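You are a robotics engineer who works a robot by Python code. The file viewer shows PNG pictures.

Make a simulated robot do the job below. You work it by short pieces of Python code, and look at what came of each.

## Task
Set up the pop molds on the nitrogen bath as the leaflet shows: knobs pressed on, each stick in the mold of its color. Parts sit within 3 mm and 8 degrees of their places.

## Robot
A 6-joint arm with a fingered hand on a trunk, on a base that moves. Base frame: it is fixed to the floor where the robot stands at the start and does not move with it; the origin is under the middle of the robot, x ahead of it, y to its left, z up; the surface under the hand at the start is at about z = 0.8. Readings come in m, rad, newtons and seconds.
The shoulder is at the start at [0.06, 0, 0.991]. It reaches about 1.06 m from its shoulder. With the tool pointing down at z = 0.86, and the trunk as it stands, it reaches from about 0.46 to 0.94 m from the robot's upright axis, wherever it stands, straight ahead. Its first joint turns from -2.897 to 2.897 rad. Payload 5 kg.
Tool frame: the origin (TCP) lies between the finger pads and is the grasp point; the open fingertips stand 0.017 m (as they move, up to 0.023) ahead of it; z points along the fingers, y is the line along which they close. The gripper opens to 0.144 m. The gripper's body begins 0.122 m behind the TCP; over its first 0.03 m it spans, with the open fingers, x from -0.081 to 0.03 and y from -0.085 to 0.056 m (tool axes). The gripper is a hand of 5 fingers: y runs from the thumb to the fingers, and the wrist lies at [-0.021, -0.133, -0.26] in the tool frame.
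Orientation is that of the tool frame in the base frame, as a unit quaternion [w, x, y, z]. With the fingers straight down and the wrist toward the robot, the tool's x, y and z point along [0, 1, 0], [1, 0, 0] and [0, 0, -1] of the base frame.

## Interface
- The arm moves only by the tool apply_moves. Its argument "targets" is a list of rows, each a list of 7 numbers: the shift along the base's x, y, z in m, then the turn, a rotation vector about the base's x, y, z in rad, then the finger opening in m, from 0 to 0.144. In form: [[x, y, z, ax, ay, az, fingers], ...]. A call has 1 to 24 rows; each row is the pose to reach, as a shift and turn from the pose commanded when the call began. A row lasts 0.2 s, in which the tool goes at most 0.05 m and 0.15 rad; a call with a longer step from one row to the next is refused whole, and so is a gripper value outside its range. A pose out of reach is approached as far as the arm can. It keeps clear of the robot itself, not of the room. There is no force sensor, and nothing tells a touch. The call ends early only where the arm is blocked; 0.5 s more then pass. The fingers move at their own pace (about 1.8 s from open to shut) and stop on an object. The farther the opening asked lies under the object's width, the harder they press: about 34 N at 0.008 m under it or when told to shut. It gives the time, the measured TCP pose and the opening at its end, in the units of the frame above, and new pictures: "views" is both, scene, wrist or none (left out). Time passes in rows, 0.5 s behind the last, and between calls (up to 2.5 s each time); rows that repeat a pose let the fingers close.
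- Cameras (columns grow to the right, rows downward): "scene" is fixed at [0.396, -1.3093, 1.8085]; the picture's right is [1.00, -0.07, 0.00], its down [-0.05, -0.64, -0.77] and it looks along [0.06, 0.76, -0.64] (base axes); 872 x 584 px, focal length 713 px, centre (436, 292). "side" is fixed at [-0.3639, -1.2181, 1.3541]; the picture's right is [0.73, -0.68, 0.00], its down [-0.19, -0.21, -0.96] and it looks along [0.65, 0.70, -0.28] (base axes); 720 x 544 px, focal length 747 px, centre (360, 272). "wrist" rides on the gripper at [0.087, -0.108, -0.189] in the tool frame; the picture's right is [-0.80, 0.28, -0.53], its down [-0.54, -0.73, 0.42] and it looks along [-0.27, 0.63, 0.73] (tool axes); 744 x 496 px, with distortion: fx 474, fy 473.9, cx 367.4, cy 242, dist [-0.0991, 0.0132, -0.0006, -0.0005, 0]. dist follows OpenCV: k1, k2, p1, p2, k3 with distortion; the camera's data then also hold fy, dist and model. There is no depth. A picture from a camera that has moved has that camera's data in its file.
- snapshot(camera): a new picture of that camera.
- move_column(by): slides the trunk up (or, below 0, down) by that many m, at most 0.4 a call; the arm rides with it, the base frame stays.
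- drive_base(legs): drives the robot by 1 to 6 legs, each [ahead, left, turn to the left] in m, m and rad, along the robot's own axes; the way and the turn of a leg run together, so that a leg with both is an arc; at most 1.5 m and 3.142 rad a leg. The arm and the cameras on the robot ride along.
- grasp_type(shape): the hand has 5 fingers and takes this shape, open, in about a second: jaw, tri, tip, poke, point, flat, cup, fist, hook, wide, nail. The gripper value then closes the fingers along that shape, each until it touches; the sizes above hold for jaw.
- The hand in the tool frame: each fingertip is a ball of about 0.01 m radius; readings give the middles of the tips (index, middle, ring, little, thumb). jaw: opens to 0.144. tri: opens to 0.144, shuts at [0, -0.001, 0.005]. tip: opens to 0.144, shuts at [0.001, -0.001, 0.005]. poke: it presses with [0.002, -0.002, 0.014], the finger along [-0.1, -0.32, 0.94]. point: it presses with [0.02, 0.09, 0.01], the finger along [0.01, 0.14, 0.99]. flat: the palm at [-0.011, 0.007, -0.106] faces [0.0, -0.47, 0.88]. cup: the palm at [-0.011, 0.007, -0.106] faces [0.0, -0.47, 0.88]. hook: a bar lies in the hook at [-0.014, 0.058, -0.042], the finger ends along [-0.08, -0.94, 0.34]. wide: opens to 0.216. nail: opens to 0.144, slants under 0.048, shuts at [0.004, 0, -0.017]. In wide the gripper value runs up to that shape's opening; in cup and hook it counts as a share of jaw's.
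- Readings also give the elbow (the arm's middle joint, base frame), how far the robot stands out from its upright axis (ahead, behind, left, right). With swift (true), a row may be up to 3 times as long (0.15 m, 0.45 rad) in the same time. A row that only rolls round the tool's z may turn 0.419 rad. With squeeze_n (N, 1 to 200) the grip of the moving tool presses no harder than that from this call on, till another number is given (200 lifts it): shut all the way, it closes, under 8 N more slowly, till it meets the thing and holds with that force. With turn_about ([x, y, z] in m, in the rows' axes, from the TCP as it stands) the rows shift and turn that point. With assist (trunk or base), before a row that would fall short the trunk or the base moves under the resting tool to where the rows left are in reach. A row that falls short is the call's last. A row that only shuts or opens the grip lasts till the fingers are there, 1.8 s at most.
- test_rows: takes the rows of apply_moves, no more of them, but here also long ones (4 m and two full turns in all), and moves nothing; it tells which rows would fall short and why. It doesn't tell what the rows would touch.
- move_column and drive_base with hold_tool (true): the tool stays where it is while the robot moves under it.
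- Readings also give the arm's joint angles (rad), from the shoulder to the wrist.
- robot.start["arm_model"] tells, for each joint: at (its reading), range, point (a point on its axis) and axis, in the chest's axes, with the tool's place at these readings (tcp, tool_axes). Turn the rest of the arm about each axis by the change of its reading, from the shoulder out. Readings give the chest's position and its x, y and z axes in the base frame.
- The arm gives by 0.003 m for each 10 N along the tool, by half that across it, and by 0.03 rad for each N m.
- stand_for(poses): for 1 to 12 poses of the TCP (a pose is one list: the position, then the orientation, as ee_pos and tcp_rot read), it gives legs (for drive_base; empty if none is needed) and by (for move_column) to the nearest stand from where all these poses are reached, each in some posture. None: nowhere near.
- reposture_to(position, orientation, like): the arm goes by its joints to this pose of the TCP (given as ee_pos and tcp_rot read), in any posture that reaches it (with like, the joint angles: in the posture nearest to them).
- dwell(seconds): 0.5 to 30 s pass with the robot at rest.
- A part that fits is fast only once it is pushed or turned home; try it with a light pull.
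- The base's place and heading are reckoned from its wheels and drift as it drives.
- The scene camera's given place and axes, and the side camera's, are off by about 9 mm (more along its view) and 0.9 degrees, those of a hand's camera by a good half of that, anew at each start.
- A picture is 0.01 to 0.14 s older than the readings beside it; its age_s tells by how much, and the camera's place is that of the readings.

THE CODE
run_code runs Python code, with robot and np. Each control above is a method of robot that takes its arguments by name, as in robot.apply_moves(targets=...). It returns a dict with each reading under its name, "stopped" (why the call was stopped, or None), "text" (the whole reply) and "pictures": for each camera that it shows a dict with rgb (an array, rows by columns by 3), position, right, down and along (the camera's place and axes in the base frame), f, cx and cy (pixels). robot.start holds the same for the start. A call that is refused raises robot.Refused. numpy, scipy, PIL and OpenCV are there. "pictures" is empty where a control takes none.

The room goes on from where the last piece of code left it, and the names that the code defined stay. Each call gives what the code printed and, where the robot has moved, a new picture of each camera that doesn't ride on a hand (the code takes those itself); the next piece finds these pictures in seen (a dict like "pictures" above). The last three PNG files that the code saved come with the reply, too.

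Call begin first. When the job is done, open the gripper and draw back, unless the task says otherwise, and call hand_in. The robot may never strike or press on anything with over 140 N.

Request:
begin()

```text
The code runs in /workdir/runs/start0.
time: 0.0
ee_pos: [0.3662, -0.3945, 1.1307]
tcp_rot: [0.0, 0.707, 0.707, 0.0]
gripper_width: 0.1436
shape: jaw
fingertips: [[0.0091, 0.0804, 0.0052], [-0.0164, 0.0828, 0.0055], [-0.038, 0.0834, -0.0002], [-0.0609, 0.0804, -0.0257], [0.0001, -0.0832, 0.0023]]
joint angles: [1.176, 0.003, 0.0, 1.55, 0.124, 1.614, -1.721]
elbow: [0.0755, -0.0363, 1.3428]
trunk travel left (down, up): [-0.4, 0.19]
robot x, y, heading: [-0.0013, 0.0053, -0.002]
stands out: [0.474, 0.319, 0.319, 0.484]
chest position: [0.0005, -0.0006, 0.9906]
chest axes: [[1.0, 0.0, -0.0002], [0.0, 1.0, 0.0006], [0.0002, -0.0006, 1.0]]
at 0 s; pictures: scene, side
```

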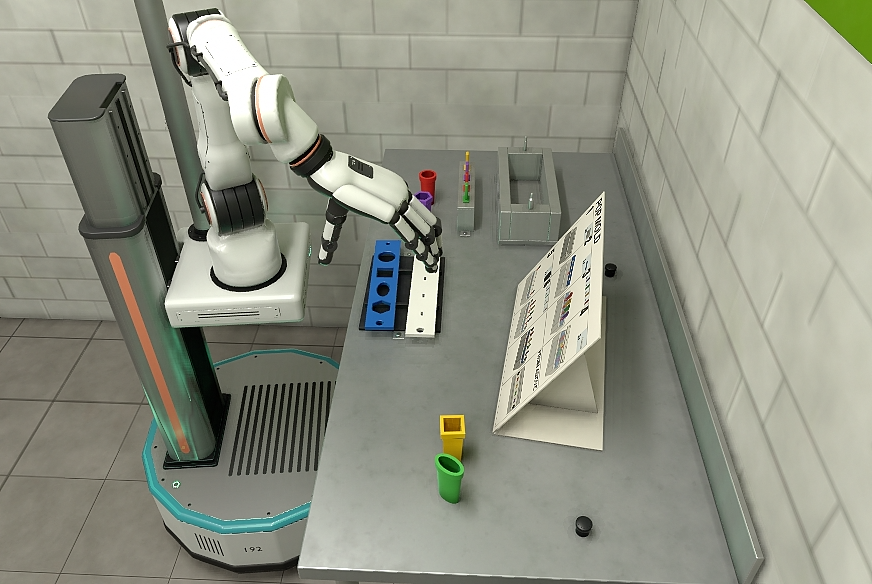

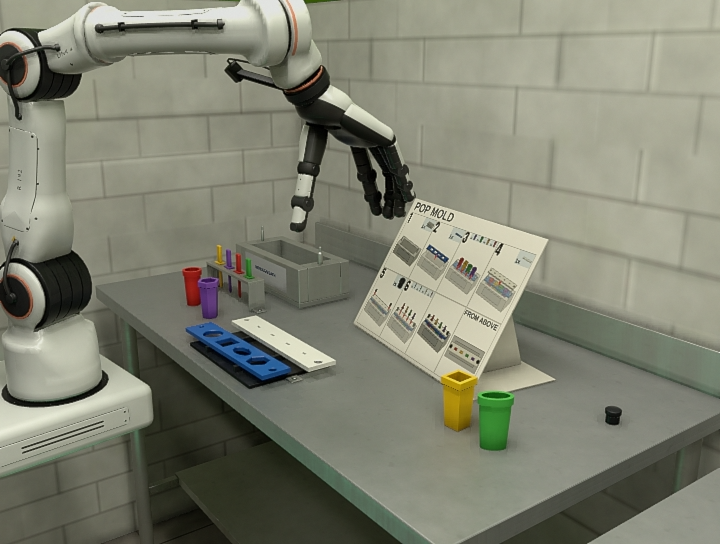

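```python
from PIL import Image
import cv2, json
print(robot.start.keys())
print(robot.start['arm_model'])
r=robot.snapshot(camera='wrist')
print(r.keys()); 
p=r['pictures']['wrist']; print({k:v for k,v in p.items() if k!='rgb'})
Image.fromarray(p['rgb']).save('w.png')
for c in ['scene','side']:
    q=robot.start['pictures'][c]; print({k:v for k,v in q.items() if k!='rgb'})
def crop(img,x0,y0,x1,y1,s,name):
    Image.fromarray(img[y0:y1,x0:x1]).resize((int((x1-x0)*s),int((y1-y0)*s)),Image.LANCZOS).save(name)
crop(robot.start['pictures']['side']['rgb'],340,190,570,400,5,'a.png')
crop(robot.start['pictures']['scene']['rgb'],340,120,640,360,4,'b.png')
```

```text
dict_keys(['stopped', 'text', 'time', 'ee_pos', 'tcp_rot', 'gripper_width', 'shape', 'fingertips', 'joint angles', 'elbow', 'trunk travel left (down, up)', 'robot x, y, heading', 'stands out', 'chest position', 'chest axes', 'pictures', 'arm_model'])
{'at': [1.1767, 0.00436, 0.0, 1.54915, 0.12392, 1.61478, -1.72159], 'range': [[-2.86234, 2.86234], [-1.46608, 2.05949], [0.0, 0.0], [0.03491, 2.56563], [-2.86234, 2.86234], [-2.86234, 2.86234], [-3.00197, 3.00197]], 'point': [[0.0599, 0.0005, -0.1714], [0.0598, 0.0006, 0.0003], [0.06, 0.0002, 0.1064], [0.0754, -0.0367, 0.3538], [0.1255, -0.1573, 0.3953], [0.2326, -0.4149, 0.4003], [0.2748, -0.4149, 0.3444]], 'axis': [[0.0002, -0.0006, -1.0], [0.9234, 0.3839, -0.0001], [0.0, 0.0, 0.0], [0.9234, 0.3839, -0.0001], [0.3839, -0.9232, 0.0179], [0.9847, -0.1301, 0.1159], [0.6019, -0.0005, -0.7986]], 'slides': [False, False, False, False, False, False, False], 'tcp': [0.366, -0.3937, 0.1401], 'tool_axes': [[0.0001, 1.0, -0.0005], [1.0, -0.0001, 0.0001], [0.0001, -0.0005, -1.0]]}
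dict_keys(['stopped', 'text', 'taken', 'pictures'])
{'position': array([ 0.2578, -0.3079,  1.3195]), 'right': array([ 0.2835, -0.7973,  0.533 ]), 'down': array([-0.7258, -0.5416, -0.4242]), 'along': array([ 0.6268, -0.2666, -0.7322]), 'f': 474.0, 'cx': 367.4, 'cy': 242.0, 'fy': 473.9, 'dist': array([-0.0991,  0.0132, -0.0006, -0.0005,  0.    ]), 'model': 'radial', 'age_s': 0.024}
{'position': array([ 0.396 , -1.3093,  1.8085]), 'right': array([ 0.9973, -0.0738,  0.    ]), 'down': array([-0.0475, -0.6416, -0.7656]), 'along': array([ 0.0565,  0.7635, -0.6434]), 'f': 713.3, 'cx': 436.0, 'cy': 292.0, 'age_s': 0.043}
{'position': array([-0.3639, -1.2181,  1.3541]), 'right': array([ 0.7339, -0.6792,  0.    ]), 'down': array([-0.1909, -0.2063, -0.9597]), 'along': array([ 0.6518,  0.7044, -0.281 ]), 'f': 747.3, 'cx': 360.0, 'cy': 272.0, 'age_s': 0.02}
at 0 s; pictures: w.png, a.png, b.png
```

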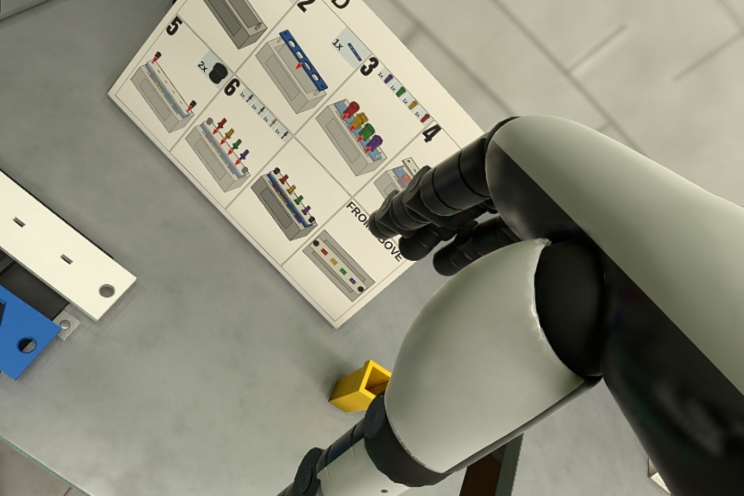

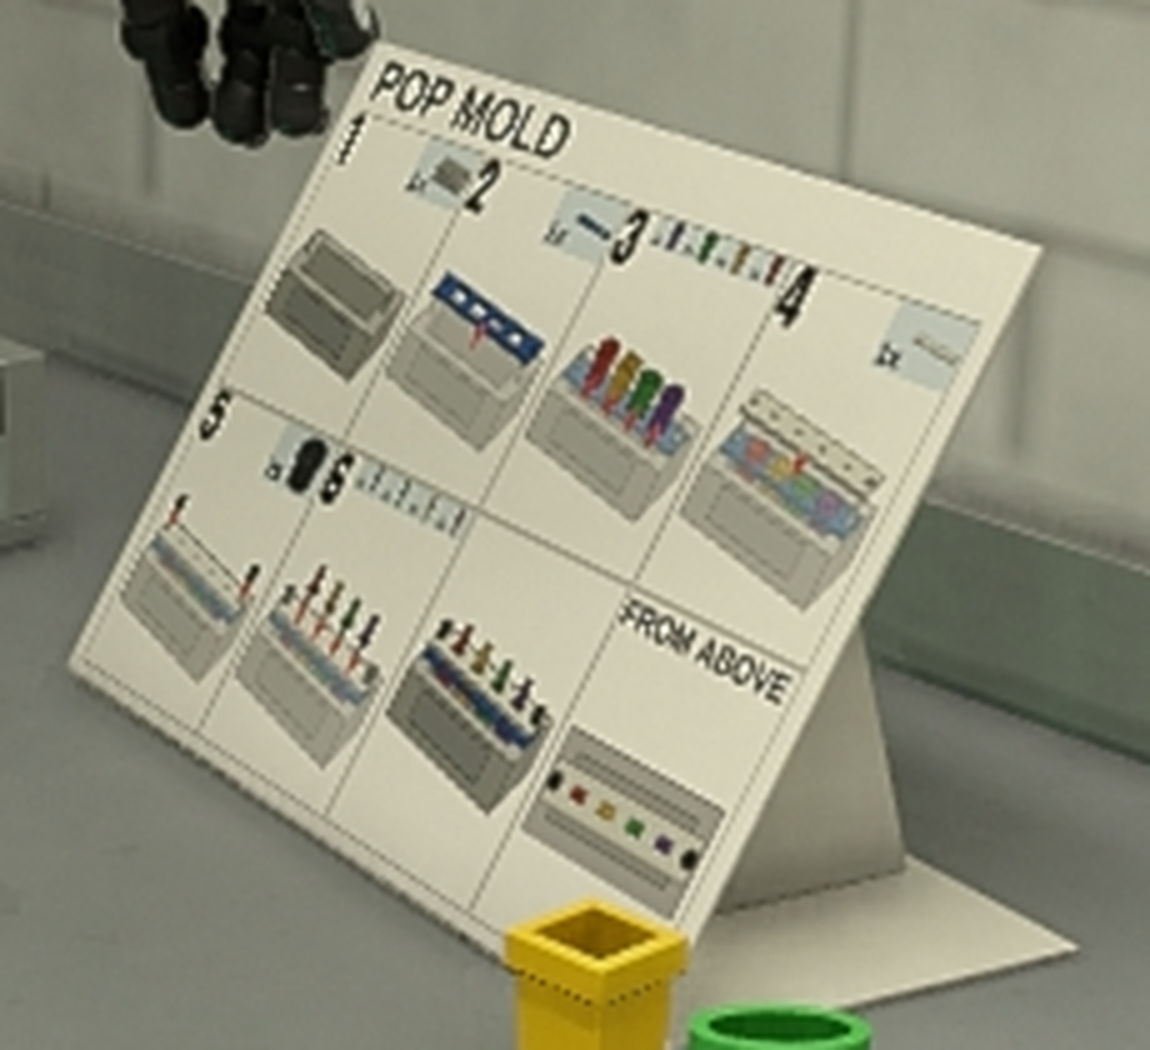

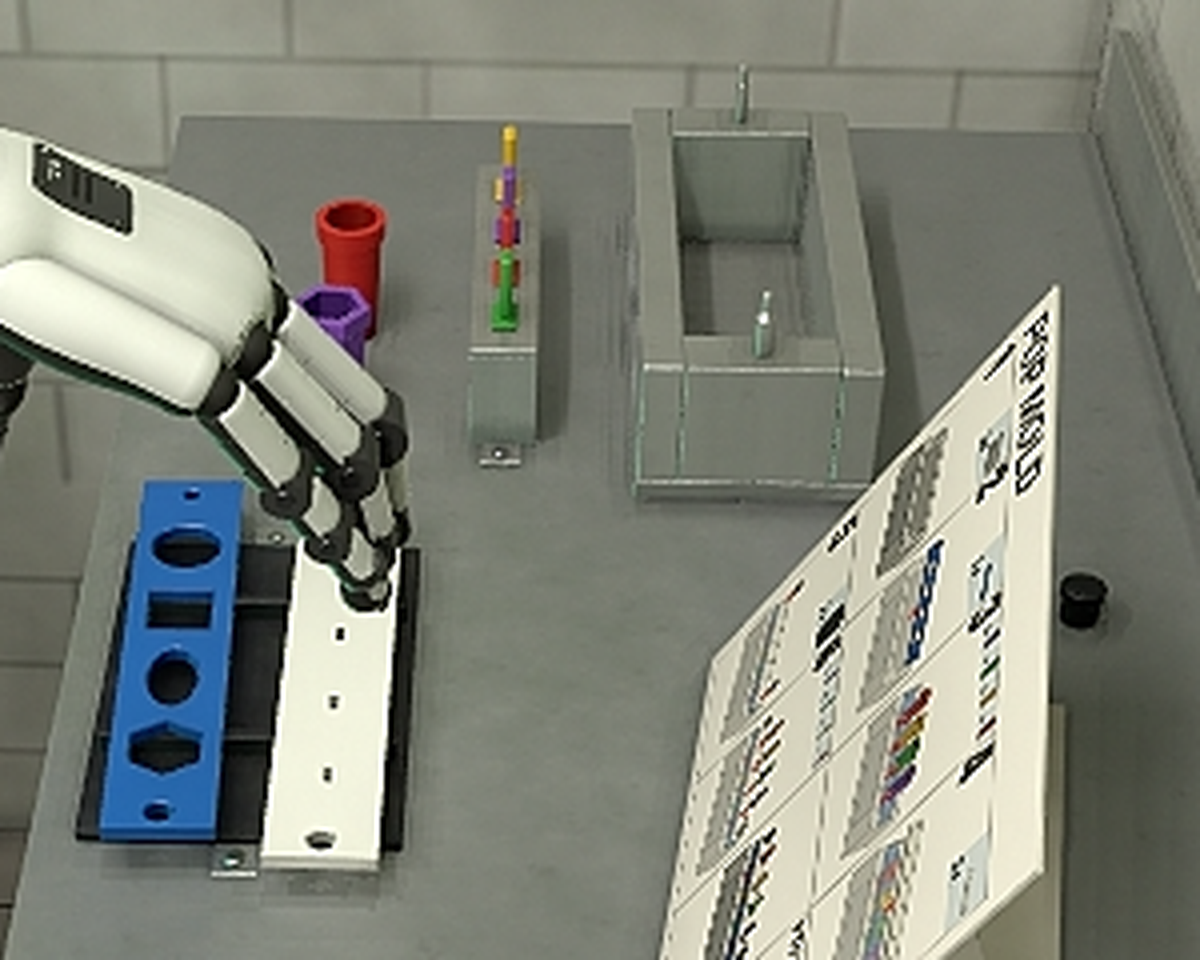

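```python
from scipy.spatial.transform import Rotation as Rot
np.set_printoptions(precision=4,suppress=True,linewidth=150)
def q2R(q): return Rot.from_quat([q[1],q[2],q[3],q[0]]).as_matrix()
def R2q(R):
    x,y,z,w=Rot.from_matrix(R).as_quat(); return [w,x,y,z]
def camR(c): 
    R=np.array([c['right'],c['down'],c['along']]).T
    u,s,vt=np.linalg.svd(R); return u@vt
def Kd(c):
    K=np.array([[c['f'],0,c['cx']],[0,c.get('fy',c['f']),c['cy']],[0,0,1.]])
    return K,np.array(c.get('dist',np.zeros(5)),float)
def ray(c,uv):
    K,d=Kd(c)
    n=cv2.undistortPointsIter(np.array([[uv]],float),K,d,None,None,(3,50,1e-9))[0,0]
    v=camR(c)@np.array([n[0],n[1],1.]); return np.array(c['position']),v/np.linalg.norm(v)
def onz(c,uv,z):
    o,v=ray(c,uv); return o+v*(z-o[2])/v[2]
def proj(c,P):
    P=np.atleast_2d(np.array(P,float)); K,d=Kd(c)
    X=(P-np.array(c['position']))@camR(c)
    return cv2.projectPoints(X,np.zeros(3),np.zeros(3),K,d)[0][:,0,:]
def tri(obs):
    A=np.zeros((3,3));b=np.zeros(3);rs=[]
    for c,uv in obs:
        o,v=ray(c,uv);M=np.eye(3)-np.outer(v,v);A+=M;b+=M@o;rs.append((o,M))
    P=np.linalg.solve(A,b); return P,[round(float(np.linalg.norm(M@(P-o))),4) for o,M in rs]
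S0=robot.start['pictures']['scene'];D0=robot.start['pictures']['side']
for n,a,b in [('yellow top',(452,423),(459,378)),('green top',(449,463),(496,397)),('knob',(584,523),(613,411)),('red top',(428,174),(192,270)),('purple top',(423,197),(208,281)),('post near',(531,193),(320,247)),('post far',(526,136),(263,228)),('leaf corner',(493,431),(455,388)),('leaf top l',(604,191),(415,198)),('leaf top r',(601,338),(549,239)),('white hole',(420,330),(318,362)),('blue hole',(379,323),(272,370)),('green stick',(466,183),(248,259)),('yellow stick',(467,152),(219,245))]:
    print(n,*tri([(S0,a),(D0,b)]))
print(onz(S0,(611,271),0.81), onz(S0,(298,568),0.8), onz(S0,(385,149),0.8), onz(S0,(735,578),0.8))
crop(D0['rgb'],170,210,370,400,5,'a.png')
crop(p['rgb'],100,0,460,330,3,'b.png')
```

```text
yellow top [ 0.4802 -0.5345  0.8661] [0.0005, 0.0005]
green top [ 0.468  -0.6155  0.8663] [0.0006, 0.0006]
knob [ 0.6764 -0.6956  0.8005] [0.0022, 0.0022]
red top [0.4925 0.2864 0.8636] [0.0022, 0.0022]
purple top [0.4727 0.1823 0.8628] [0.0038, 0.0038]
post near [0.721  0.0913 0.9171] [0.0011, 0.0011]
post far [0.7597 0.3757 0.9106] [0.0013, 0.0013]
leaf corner [ 0.5551 -0.4814  0.7955] [0.0159, 0.0159]
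leaf top l [ 0.8191 -0.1183  1.0493] [0.0019, 0.0019]
leaf top r [ 0.7067 -0.5347  1.0507] [0.0025, 0.0025]
white hole [ 0.4413 -0.2377  0.8093] [0.0029, 0.0029]
blue hole [ 0.3576 -0.2104  0.8095] [0.003, 0.003]
green stick [0.5789 0.1808 0.8962] [0.0013, 0.0013]
yellow stick [0.5971 0.3312 0.8978] [0.002, 0.002]
[ 0.8826 -0.0801  0.81  ] [ 0.2298 -0.741   0.8   ] [0.3851 0.5381 0.8   ] [ 0.8794 -0.8049  0.8   ]
at 0 s; pictures: a.png, b.png
```

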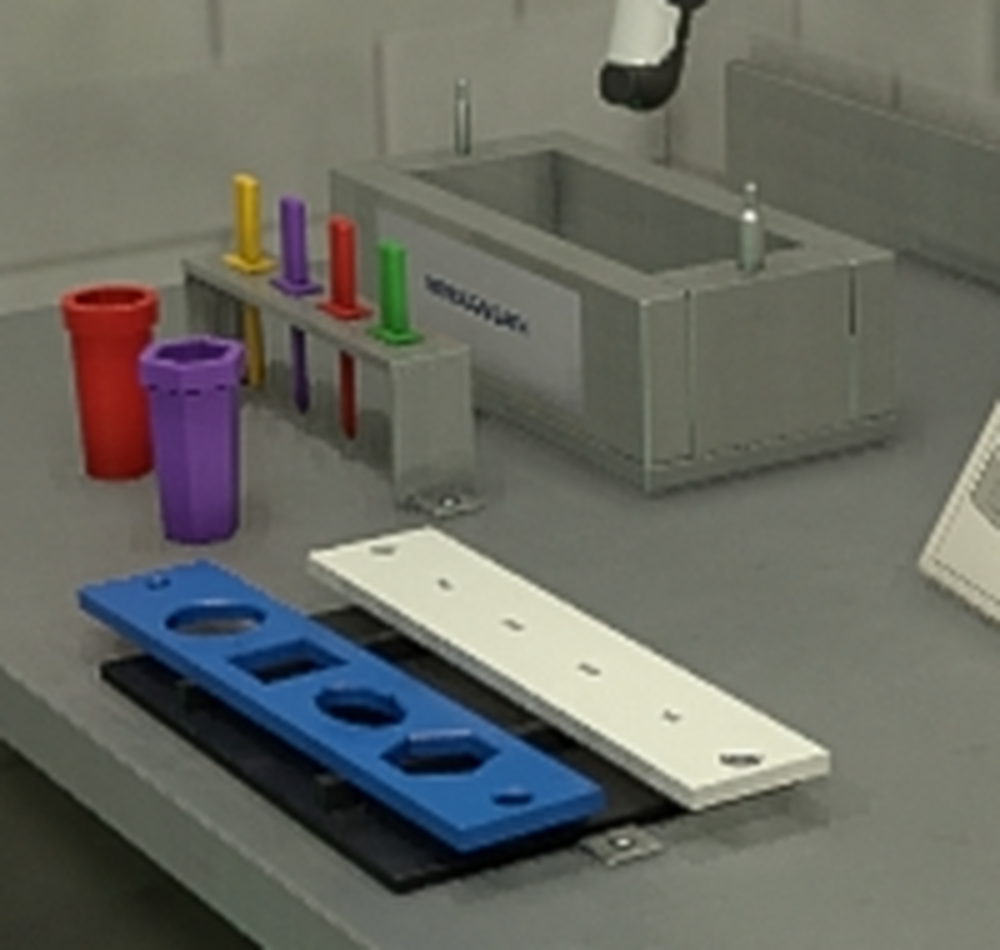

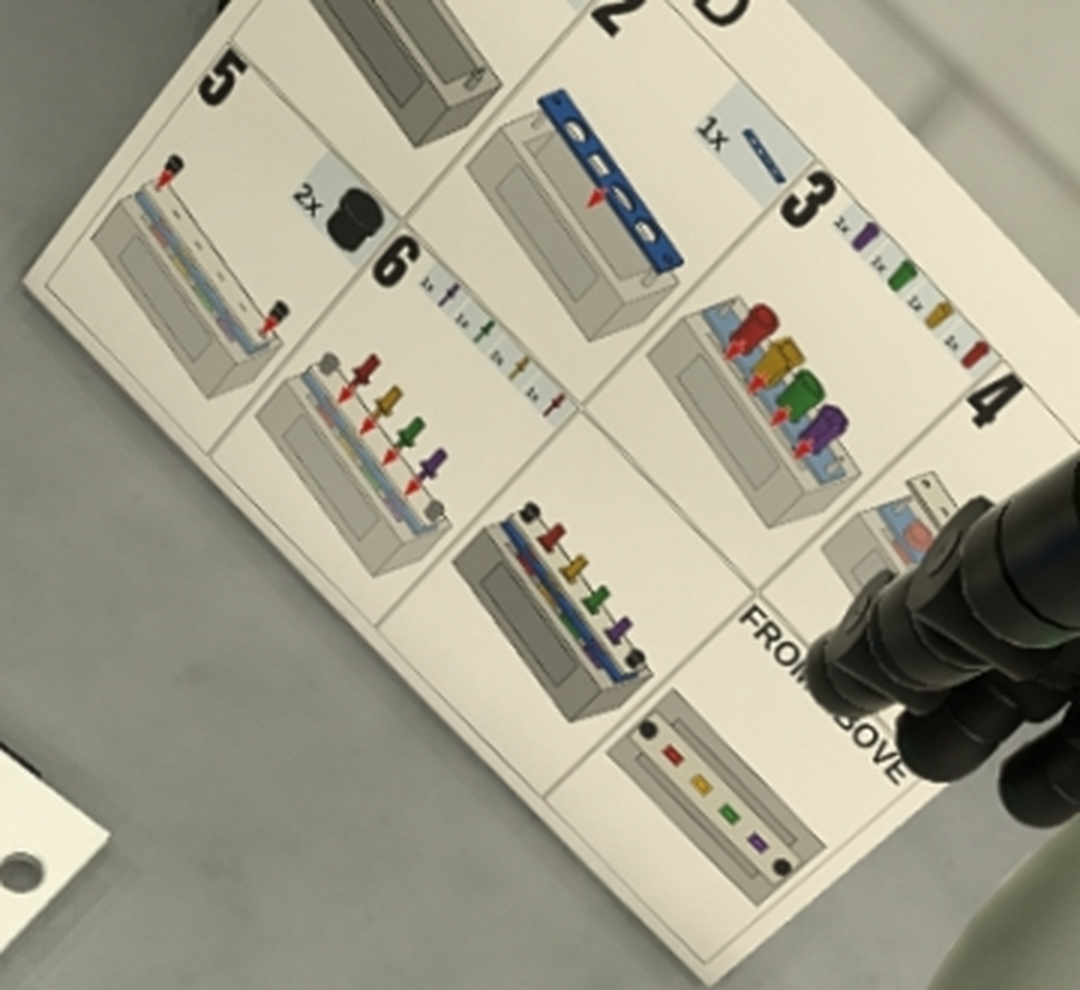

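```python
from scipy.optimize import least_squares
AM=robot.start['arm_model']
def fk_all(q):
    R=np.eye(3);t=np.zeros(3);pts=[]
    for i in range(7):
        a=np.array(AM['axis'][i]);pnt=np.array(AM['point'][i])
        pts.append(R@pnt+t)
        if i==2: continue
        a=a/np.linalg.norm(a)
        Ri=Rot.from_rotvec(a*(q[i]-AM['at'][i])).as_matrix()
        t=R@(pnt-Ri@pnt)+t;R=R@Ri
    T=np.array(AM['tool_axes']).T
    return R@np.array(AM['tcp'])+t,R@T,pts
idx=[0,1,3,4,5,6]
LO=np.array([AM['range'][i][0] for i in idx]);HI=np.array([AM['range'][i][1] for i in idx])
def ik(P,R,q0,chest=(0,0,0.9906),hd=0):
    Rh=Rot.from_euler('z',hd).as_matrix()
    Pc=Rh.T@(np.array(P)-np.array(chest));Rc=Rh.T@R
    def f(x):
        q=np.zeros(7);q[idx]=x;p_,R_,_=fk_all(q)
        return np.r_[p_-Pc,0.3*Rot.from_matrix(R_@Rc.T).as_rotvec()]
    s=least_squares(f,np.clip(np.array(q0)[idx],LO+1e-3,HI-1e-3),bounds=(LO,HI))
    q=np.zeros(7);q[idx]=s.x;return q,np.linalg.norm(s.fun)
RD=np.array([[0,1,0],[1,0,0],[0,0,-1.]]).T
def Rz(d): return Rot.from_euler('z',d,degrees=True).as_matrix()
def Rx(d): return Rot.from_euler('x',d,degrees=True).as_matrix()
def Ry(d): return Rot.from_euler('y',d,degrees=True).as_matrix()
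q0=robot.start['joint angles']
for n,P,yaw in [('blue',(0.375,-0.07,0.81),-7),('white',(0.46,-0.09,0.81),-7),('bath',(0.74,0.233,0.89),-7),('farpost',(0.76,0.376,0.92),-7),('knob1',(0.676,-0.695,0.8),-45),('knob2',(0.89,-0.07,0.8),0),('green',(0.468,-0.615,0.85),-45),('red',(0.49,0.29,0.85),0),('stick',(0.58,0.18,0.88),-7)]:
    for dz in [-0.15,0,0.19]:
        q,e=ik(P,Rz(yaw)@RD,[np.arctan2(-P[1],P[0]),0.3,0,1.6,0,1.2,-1.7],chest=(0,0,0.9906+dz))
        print(n,dz,q.round(2),round(e,4))
```

```text
blue -0.15 [ 0.4  -0.75  0.    2.55  0.03  0.85 -0.63] 0.0
blue 0 [ 0.4  -0.28  0.    2.57  0.32  0.47 -0.77] 0.0616
blue 0.19 [ 0.47  0.48  0.    2.57  2.39  0.52 -3.  ] 0.0617
white -0.15 [ 0.35 -0.44  0.    2.37  0.06  0.69 -0.56] 0.0
white 0 [ 0.35 -0.17  0.    2.57  0.79  0.21 -1.07] 0.003
white 0.19 [ 0.35  0.49  0.    2.55 -0.1  -0.63  0.21] 0.0
bath -0.15 [-0.4   0.42  0.    1.25 -0.67  1.09  0.36] 0.0
bath 0 [-0.4   0.49  0.    1.51 -0.72  0.73  0.68] 0.0
bath 0.19 [-0.4   0.76  0.    1.59  2.27 -0.42 -1.66] 0.0
farpost -0.15 [-0.58  0.81  0.    0.56 -0.86  1.52  0.27] 0.0
farpost 0 [-0.58  0.74  0.    1.04 -0.8   1.06  0.64] 0.0
farpost 0.19 [-0.58  0.93  0.    1.2   2.6  -0.73 -1.74] 0.0
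knob1 -0.15 [ 0.88  1.2   0.    0.21 -0.26  1.17 -0.42] 0.0433
knob1 0 [ 0.88  1.38  0.    0.21 -0.2   1.   -0.39] 0.0246
knob1 0.19 [ 0.88  1.62  0.    0.21 -0.09  0.71 -0.33] 0.0308
knob2 -0.15 [ 0.13  0.85  0.    0.78 -0.17  1.02 -0.44] 0.0
knob2 0 [ 0.13  0.93  0.    1.01 -0.02  0.65 -0.4 ] 0.0
knob2 0.19 [ 0.13  1.22  0.    0.97  0.16  0.37 -0.44] 0.0
green -0.15 [ 1.06  0.5   0.    1.23 -0.02  0.94 -0.63] 0.0
green 0 [ 1.06  0.6   0.    1.45  0.2   0.58 -0.68] 0.0
green 0.19 [ 1.06  0.88  0.    1.48  0.77  0.26 -1.11] 0.0
red -0.15 [-0.73 -0.12  0.    2.   -0.83  0.98  0.77] 0.0
red 0 [-0.73  0.06  0.    2.21 -1.05  0.64  1.27] 0.0
red 0.19 [-0.73  0.5   0.    2.24  1.46 -0.5  -0.56] 0.0
stick -0.15 [-0.42 -0.07  0.    1.87 -0.7   0.95  0.51] 0.0
stick 0 [-0.43  0.07  0.    2.11 -0.86  0.58  0.95] 0.0
stick 0.19 [-0.43  0.46  0.    2.18  1.46 -0.38 -0.8 ] 0.0
at 0 s; pictures: none, as the robot has not moved
```

```python
class St: pass
st=St(); st.P=np.array(robot.start['ee_pos']); st.R=q2R(robot.start['tcp_rot']); st.g=0.144; st.last=robot.start
def upd(r):
    st.last=r; st.mP=np.array(r['ee_pos']); st.mR=q2R(r['tcp_rot'])
    return r
upd(robot.start)
def sync():
    st.P=st.mP.copy(); st.R=st.mR.copy()
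def rep(tag=''):
    r=st.last
    print(tag,'t',r['time'],'P',st.mP,'dP mm',((st.mP-st.P)*1000).round(1),'dR deg',np.degrees(Rot.from_matrix(st.mR@st.R.T).as_rotvec()).round(2),'w',r['gripper_width'],'q',np.round(r['joint angles'],2),'stop',r['stopped'])
def send(poses,**kw):
    # poses: list of (P,R,g), absolute
    for i in range(0,len(poses),24):
        ch=poses[i:i+24]
        rows=[[*map(float,P-st.P),*map(float,Rot.from_matrix(R@st.R.T).as_rotvec()),float(g)] for P,R,g in ch]
        r=upd(robot.apply_moves(targets=rows,**kw))
        st.P,st.R,st.g=np.array(ch[-1][0]),ch[-1][1],ch[-1][2]
        if r['stopped']:
            print('STOPPED',r['text']); sync(); raise RuntimeError('stopped')
    return r
def path(P0,R0,P,R,g,step,astep,ease=True):
    P=np.array(P,float);rv=Rot.from_matrix(R@R0.T).as_rotvec()
    n=max(np.linalg.norm(P-P0)/step,np.linalg.norm(rv)/astep)
    if ease and n>2:
        n=int(np.ceil(n*1.3))+1; w=np.minimum(1,np.minimum(np.arange(n)+0.5,n-np.arange(n)-0.5)/(n*0.2)); s=np.cumsum(w)/w.sum()
    else:
        n=max(1,int(np.ceil(n))); s=np.arange(1,n+1)/n
    return [(P0+(P-P0)*a,Rot.from_rotvec(rv*a).as_matrix()@R0,g) for a in s]
def goto(P=None,R=None,g=None,step=0.04,astep=0.12,hold=1,v=True,**kw):
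    P=st.P if P is None else np.array(P,float);R=st.R if R is None else R;g=st.g if g is None else g
    ps=path(st.P,st.R,P,R,g,step,astep)
    r=send(ps+[ps[-1]]*hold,**kw)
    if v: rep()
    return r
def test(P,R):
    return robot.test_rows(targets=[[*map(float,np.array(P)-st.P),*map(float,Rot.from_matrix(R@st.R.T).as_rotvec()),st.g]])['text']
V={}
def snap(name,cam='wrist',save=True):
    c=robot.snapshot(camera=cam)['pictures'][cam]; c=dict(c); c['tP']=st.mP.copy(); c['tR']=st.mR.copy(); c['tips']=np.array(st.last['fingertips']); c['q']=st.last['joint angles']; V[name]=c
    if save: Image.fromarray(c['rgb']).resize((int(c['rgb'].shape[1]*1.5),int(c['rgb'].shape[0]*1.5)),Image.LANCZOS).save(name+'.png')
    return c
r=upd(robot.move_column(by=-0.12,hold_tool=True)); print(r['text']); sync()
goto((0.40,-0.22,1.02),Rz(-7)@RD); snap('v1')
goto((0.42,-0.05,1.02),Rz(-7)@RD); snap('v2')
goto((0.5,0.12,1.06),Rz(-7)@RD); snap('v3')
print(st.last['text'])
```

```text
time: 2.4
ee_pos: [0.3659, -0.3943, 1.131]
tcp_rot: [0.0, 0.707, 0.707, 0.0]
gripper_width: 0.1436
shape: jaw
fingertips: [[0.0091, 0.0804, 0.0052], [-0.0164, 0.0828, 0.0055], [-0.038, 0.0834, -0.0002], [-0.0609, 0.0804, -0.0257], [0.0001, -0.0832, 0.0023]]
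joint angles: [1.176, 0.099, 0.0, 1.143, -0.054, 1.967, -1.709]
elbow: [0.0902, -0.0682, 1.2223]
trunk travel left (down, up): [-0.28, 0.31]
robot x, y, heading: [-0.0013, 0.0053, -0.002]
stands out: [0.474, 0.319, 0.319, 0.484]
chest position: [0.0002, 0.0002, 0.8731]
chest axes: [[1.0, 0.0, -0.0002], [0.0, 1.0, 0.0007], [0.0002, -0.0007, 1.0]]
 t 4.6 P [ 0.4033 -0.2192  1.0192] dP mm [ 3.3  0.8 -0.8] dR deg [-0.15  0.17 -0.22] w 0.1436 q [ 0.82 -0.4   0.    1.91  0.05  1.35 -1.16] stop None
 t 5.2 P [ 0.4014 -0.2034  1.02  ] dP mm [ -18.6 -153.4    0. ] dR deg [-0.24  0.1  -0.22] w 0.1436 q [ 0.78 -0.44  0.    1.93  0.03  1.35 -1.11] stop None
 t 5.6 P [ 0.4042 -0.2011  1.0209] dP mm [ -95.8 -321.1  -39.1] dR deg [-0.08  0.09 -0.22] w 0.1436 q [ 0.78 -0.43  0.    1.93  0.03  1.35 -1.11] stop None
time: 5.6
ee_pos: [0.4042, -0.2011, 1.0209]
tcp_rot: [0.0, 0.75, 0.661, -0.001]
gripper_width: 0.1436
shape: jaw
fingertips: [[0.0091, 0.0804, 0.0052], [-0.0164, 0.0828, 0.0055], [-0.038, 0.0834, -0.0002], [-0.0609, 0.0804, -0.0257], [0.0001, -0.0832, 0.0023]]
joint angles: [0.775, -0.433, 0.0, 1.927, 0.028, 1.347, -1.107]
elbow: [-0.0199, 0.0796, 1.2141]
out of reach, approached as far as the arm can: row 1 (row 1: the arm would meet the robot's body; short by 0.008 m and 0.0 rad)
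joints allow a turn about the tool's z of: [0.0, -1.396]
trunk travel left (down, up): [-0.28, 0.31]
robot x, y, heading: [-0.0013, 0.0053, -0.002]
stands out: [0.51, 0.319, 0.319, 0.319]
chest position: [-0.0003, 0.0003, 0.8735]
chest axes: [[1.0, 0.0, -0.0001], [0.0, 1.0, -0.0001], [0.0001, 0.0001, 1.0]]
at 6 s; pictures: scene, side, v1.png, v2.png, v3.png
```

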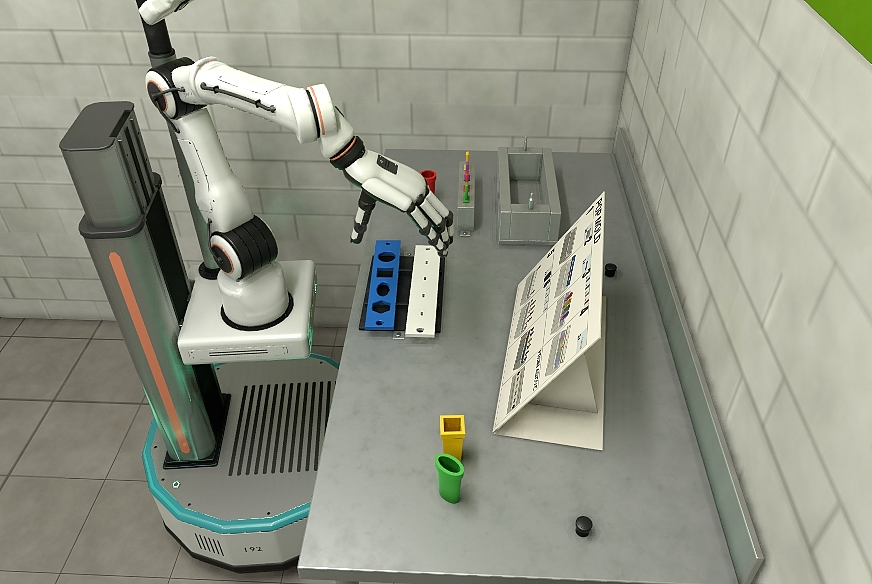

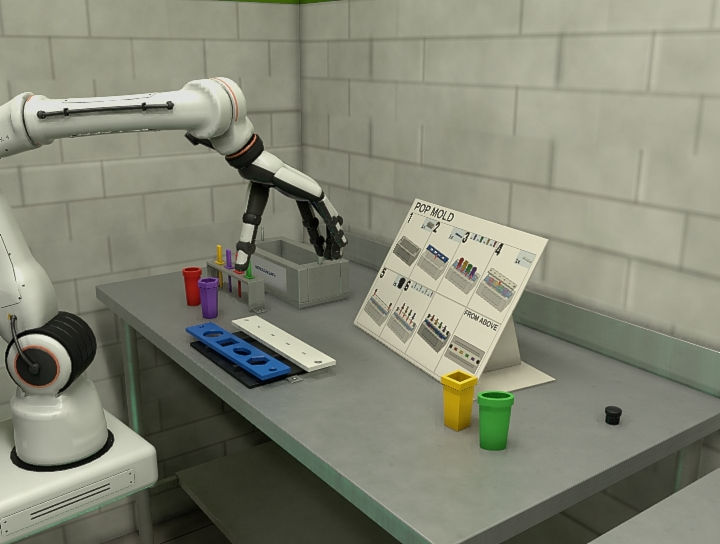

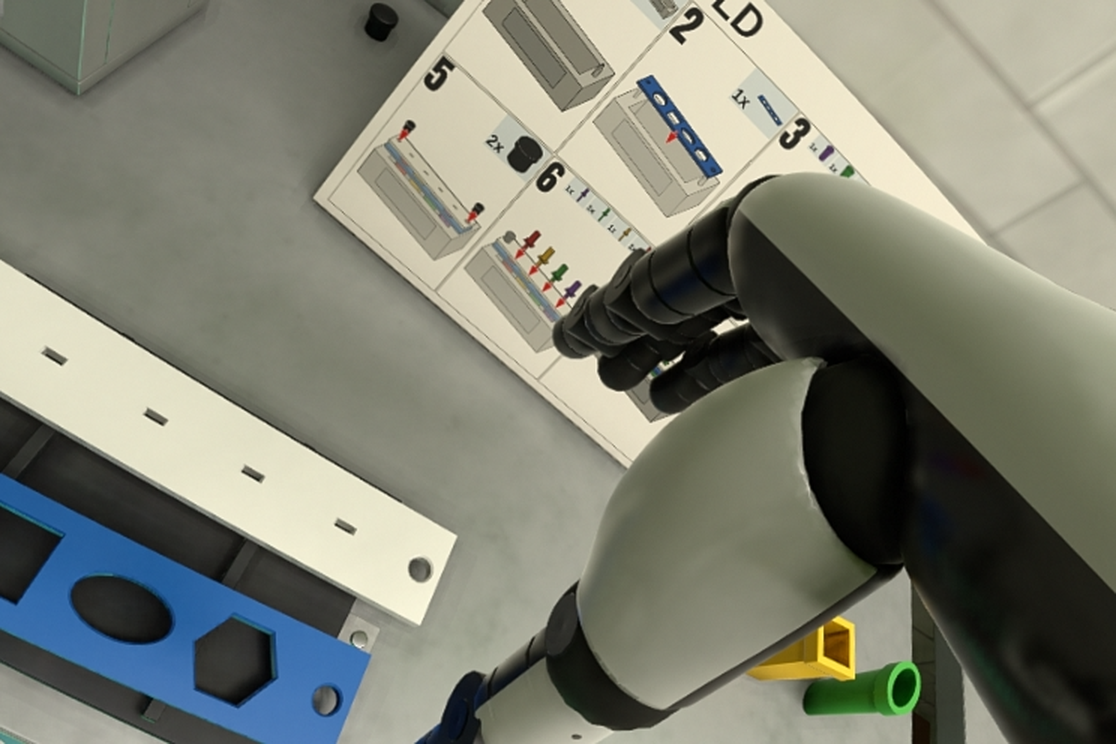

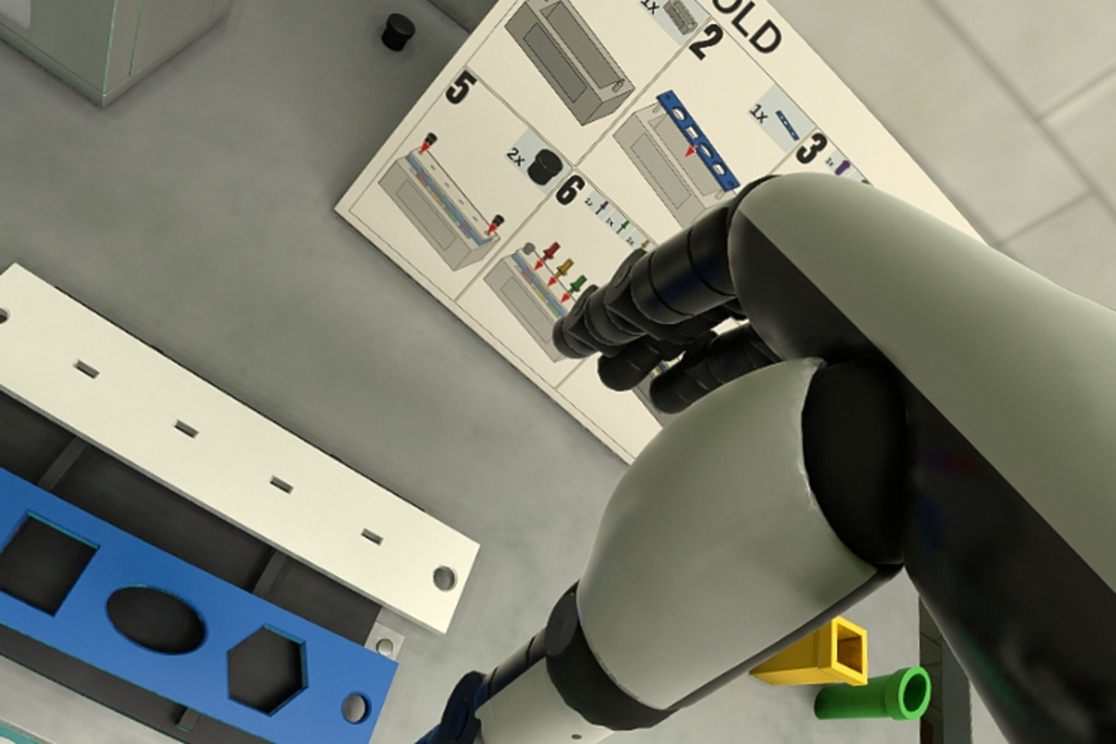

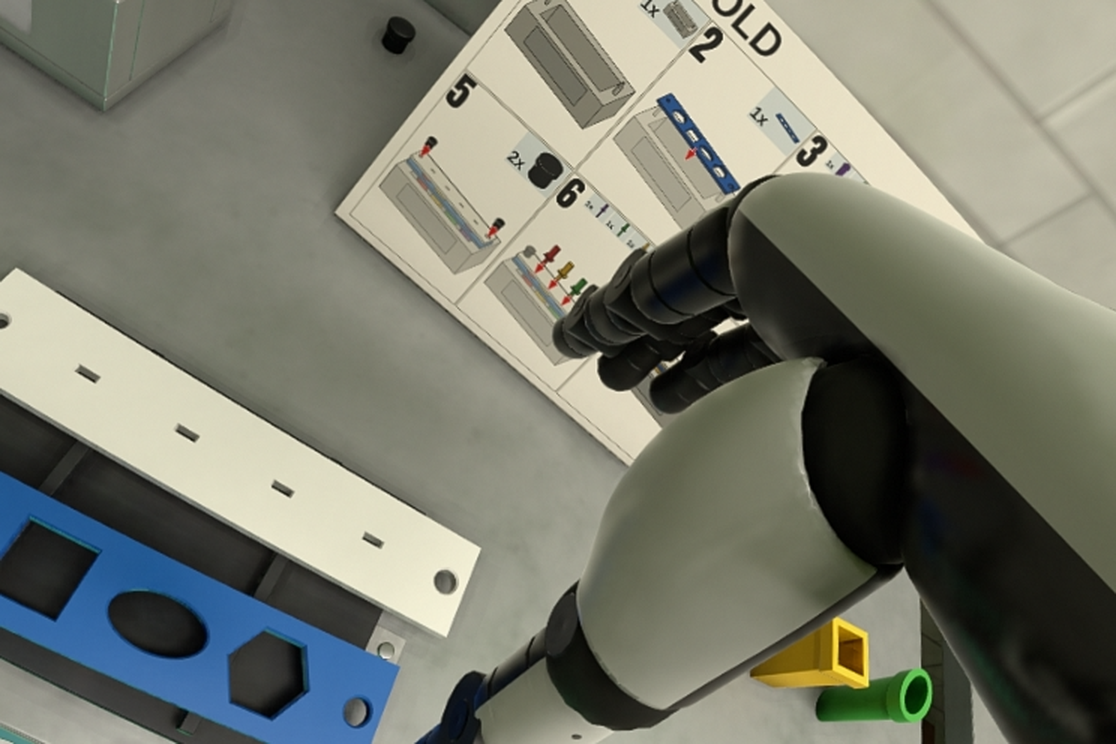

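```python
sync()
def send(poses,**kw):
    for i in range(0,len(poses),24):
        ch=poses[i:i+24]
        rows=[[*map(float,P-st.P),*map(float,Rot.from_matrix(R@st.R.T).as_rotvec()),float(g)] for P,R,g in ch]
        r=upd(robot.apply_moves(targets=rows,**kw))
        st.P,st.R,st.g=np.array(ch[-1][0]),ch[-1][1],ch[-1][2]
        if r['stopped'] or 'out of reach' in r['text'] or 'blocked' in r['text']:
            print('STOPPED',r['text']); sync(); raise RuntimeError('stopped')
    return r
def fine(P=None,R=None,n=1,v=True):
    P=st.P.copy() if P is None else np.array(P,float);R=st.R.copy() if R is None else R
    for i in range(n):
        sync(); send([(P,R,st.g)]*2)
    if v: rep('fine')
r=upd(robot.drive_base(legs=[[-0.09,0.05,0]])); print(r['text']); sync()
for P in [(0.42,-0.1,1.0),(0.375,-0.07,0.81),(0.375,-0.07,0.95),(0.74,0.233,0.89),(0.74,0.233,1.0),(0.76,0.376,0.92),(0.74,0.33,1.0)]:
    print(P,test(P,Rz(-7)@RD))
```

```text
time: 6.9
ee_pos: [0.3163, -0.1535, 1.0193]
tcp_rot: [0.001, 0.75, 0.662, 0.001]
gripper_width: 0.1437
shape: jaw
fingertips: [[0.0091, 0.0804, 0.0052], [-0.0164, 0.0828, 0.0055], [-0.038, 0.0834, -0.0002], [-0.0611, 0.0805, -0.0269], [0.0001, -0.0832, 0.0023]]
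joint angles: [0.78, -0.435, 0.0, 1.932, 0.038, 1.344, -1.114]
elbow: [-0.1088, 0.1292, 1.2129]
trunk travel left (down, up): [-0.283, 0.307]
robot x, y, heading: [-0.0886, 0.0474, -0.0]
stands out: [0.51, 0.319, 0.319, 0.319]
chest position: [-0.0861, 0.0495, 0.873]
chest axes: [[1.0, -0.0009, -0.0004], [0.0009, 1.0, 0.0001], [0.0004, -0.0001, 1.0]]
(0.42, -0.1, 1.0) every row is in reach
fingertips at the last pose, as now bent (base frame): [[0.502, -0.1, 0.996], [0.5, -0.125, 0.995], [0.498, -0.148, 1.001], [0.492, -0.169, 1.028], [0.338, -0.089, 0.998]]
(0.375, -0.07, 0.81) would fall short: row 1 (row 1: the arm would meet the robot's body; short by 0.231 m and 0.0 rad; another posture of the arm reaches the last pose; with assist the robot looks for a place from which the rows are in reach)
fingertips at the last pose, as now bent (base frame): [[0.457, -0.07, 0.806], [0.455, -0.095, 0.805], [0.453, -0.118, 0.811], [0.447, -0.139, 0.838], [0.293, -0.059, 0.808]]
(0.375, -0.07, 0.95) would fall short: row 1 (row 1: the arm would meet the robot's body; short by 0.122 m and 0.0 rad; another posture of the arm reaches the last pose; with assist the robot looks for a place from which the rows are in reach)
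fingertips at the last pose, as now bent (base frame): [[0.457, -0.07, 0.946], [0.455, -0.095, 0.945], [0.453, -0.118, 0.951], [0.447, -0.139, 0.978], [0.293, -0.059, 0.948]]
(0.74, 0.233, 0.89) would fall short: row 1 (row 1: the arm would meet the robot's body; short by 0.58 m and 0.0 rad; another posture of the arm reaches the last pose; with assist the robot looks for a place from which the rows are in reach)
fingertips at the last pose, as now bent (base frame): [[0.822, 0.233, 0.886], [0.82, 0.208, 0.885], [0.818, 0.185, 0.891], [0.812, 0.164, 0.918], [0.658, 0.244, 0.888]]
(0.74, 0.233, 1.0) would fall short: row 1 (row 1: the arm would meet the robot's body; short by 0.556 m and 0.0 rad; another posture of the arm reaches the last pose; with assist the robot looks for a place from which the rows are in reach)
fingertips at the last pose, as now bent (base frame): [[0.822, 0.233, 0.996], [0.82, 0.208, 0.995], [0.818, 0.185, 1.001], [0.812, 0.164, 1.028], [0.658, 0.244, 0.998]]
(0.76, 0.376, 0.92) would fall short: row 1 (row 1: the arm would meet the robot's body; short by 0.695 m and 0.0 rad; the last pose is in reach with the trunk moved by 0.1 m; with assist the robot looks for a place from which the rows are in reach)
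fingertips at the last pose, as now bent (base frame): [[0.842, 0.376, 0.916], [0.84, 0.351, 0.915], [0.838, 0.328, 0.921], [0.832, 0.307, 0.948], [0.678, 0.387, 0.918]]
(0.74, 0.33, 1.0) would fall short: row 1 (row 1: the arm would meet the robot's body; short by 0.64 m and 0.0 rad; the last pose is in reach with the trunk moved by 0.05 m; with assist the robot looks for a place from which the rows are in reach)
fingertips at the last pose, as now bent (base frame): [[0.822, 0.33, 0.996], [0.82, 0.305, 0.995], [0.818, 0.282, 1.001], [0.812, 0.261, 1.028], [0.658, 0.341, 0.998]]
at 7 s; pictures: scene, side
```

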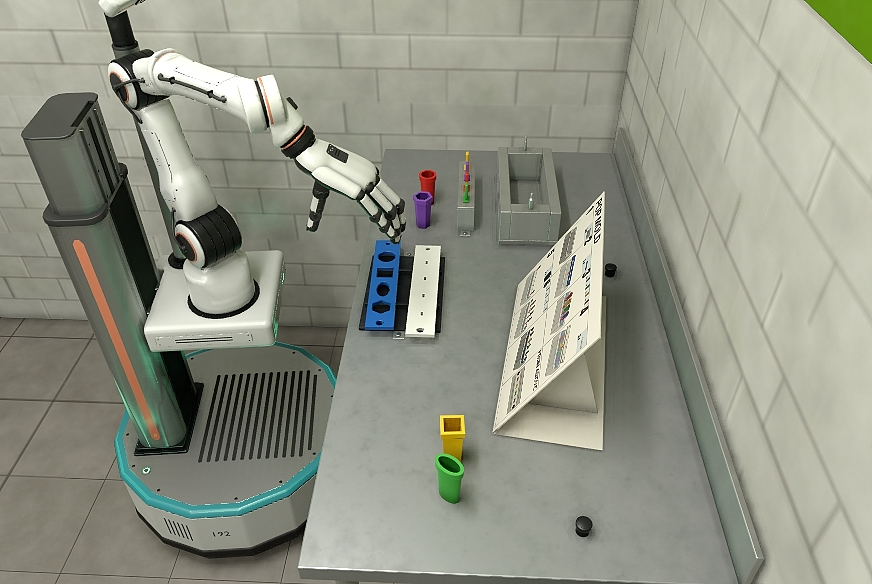

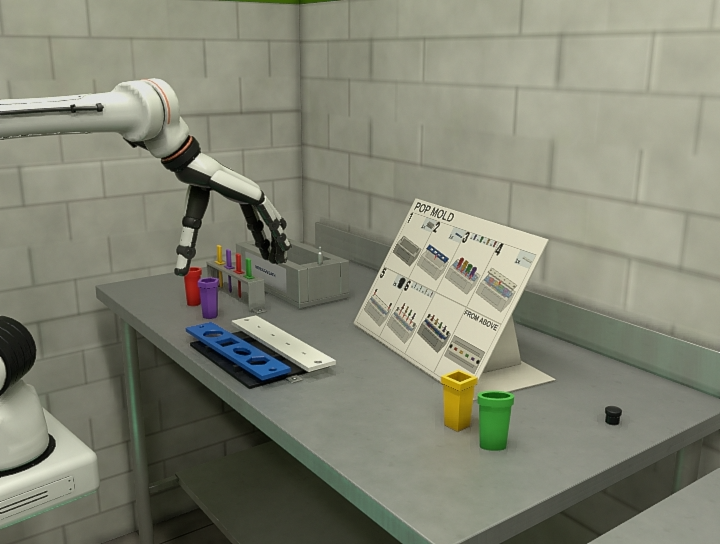

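```python
goto((0.44,-0.2,1.02),Rz(-7)@RD); fine()
for P in [(0.42,-0.1,1.0),(0.375,-0.07,0.81),(0.375,-0.07,0.95),(0.74,0.233,0.89),(0.74,0.233,1.0),(0.76,0.376,0.92),(0.74,0.33,1.0)]:
    print(P,test(P,Rz(-7)@RD).split('\n')[0])
snap('c1')
goto((0.44,-0.05,1.0)); snap('c2')
goto((0.5,0.1,1.04)); snap('c3')
```

```text
t 9.1 P [ 0.4403 -0.1979  1.0206] dP mm [0.3 2.1 0.6] dR deg [ 0.   -0.    0.03] w 0.1437 q [ 0.65 -0.09  0.    1.63  0.01  1.23 -0.96] stop None
fine t 9.6 P [ 0.4397 -0.2011  1.019 ] dP mm [-0.3 -1.1 -1. ] dR deg [ 0.08 -0.09 -0.22] w 0.1437 q [ 0.66 -0.08  0.    1.62  0.02  1.24 -0.96] stop None
(0.42, -0.1, 1.0) every row is in reach
(0.375, -0.07, 0.81) every row is in reach
(0.375, -0.07, 0.95) every row is in reach
(0.74, 0.233, 0.89) every row is in reach
(0.74, 0.233, 1.0) every row is in reach
(0.76, 0.376, 0.92) would fall short: row 1 (row 1: the arm is stretched; short by 0.033 m and 0.0 rad; the last pose is in reach with the trunk moved by 0.1 m; with assist the robot looks for a place from which the rows are in reach)
(0.74, 0.33, 1.0) would fall short: row 1 (row 1: the arm is stretched; short by 0.032 m and 0.0 rad; the last pose is in reach with the trunk moved by 0.05 m; with assist the robot looks for a place from which the rows are in reach)
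 t 11.3 P [ 0.4381 -0.0516  1.0034] dP mm [-1.9 -1.6  3.4] dR deg [-0.17 -0.15 -0.13] w 0.1437 q [ 0.3  -0.29  0.    1.86 -0.16  1.09 -0.52] stop None
 t 13.2 P [0.4994 0.0984 1.0408] dP mm [-0.6 -1.6  0.8] dR deg [-0.16  0.01 -0.13] w 0.1437 q [-0.12 -0.15  0.    1.64 -0.5   1.2  -0.05] stop None
at 13 s; pictures: scene, side, c1.png, c2.png, c3.png
```

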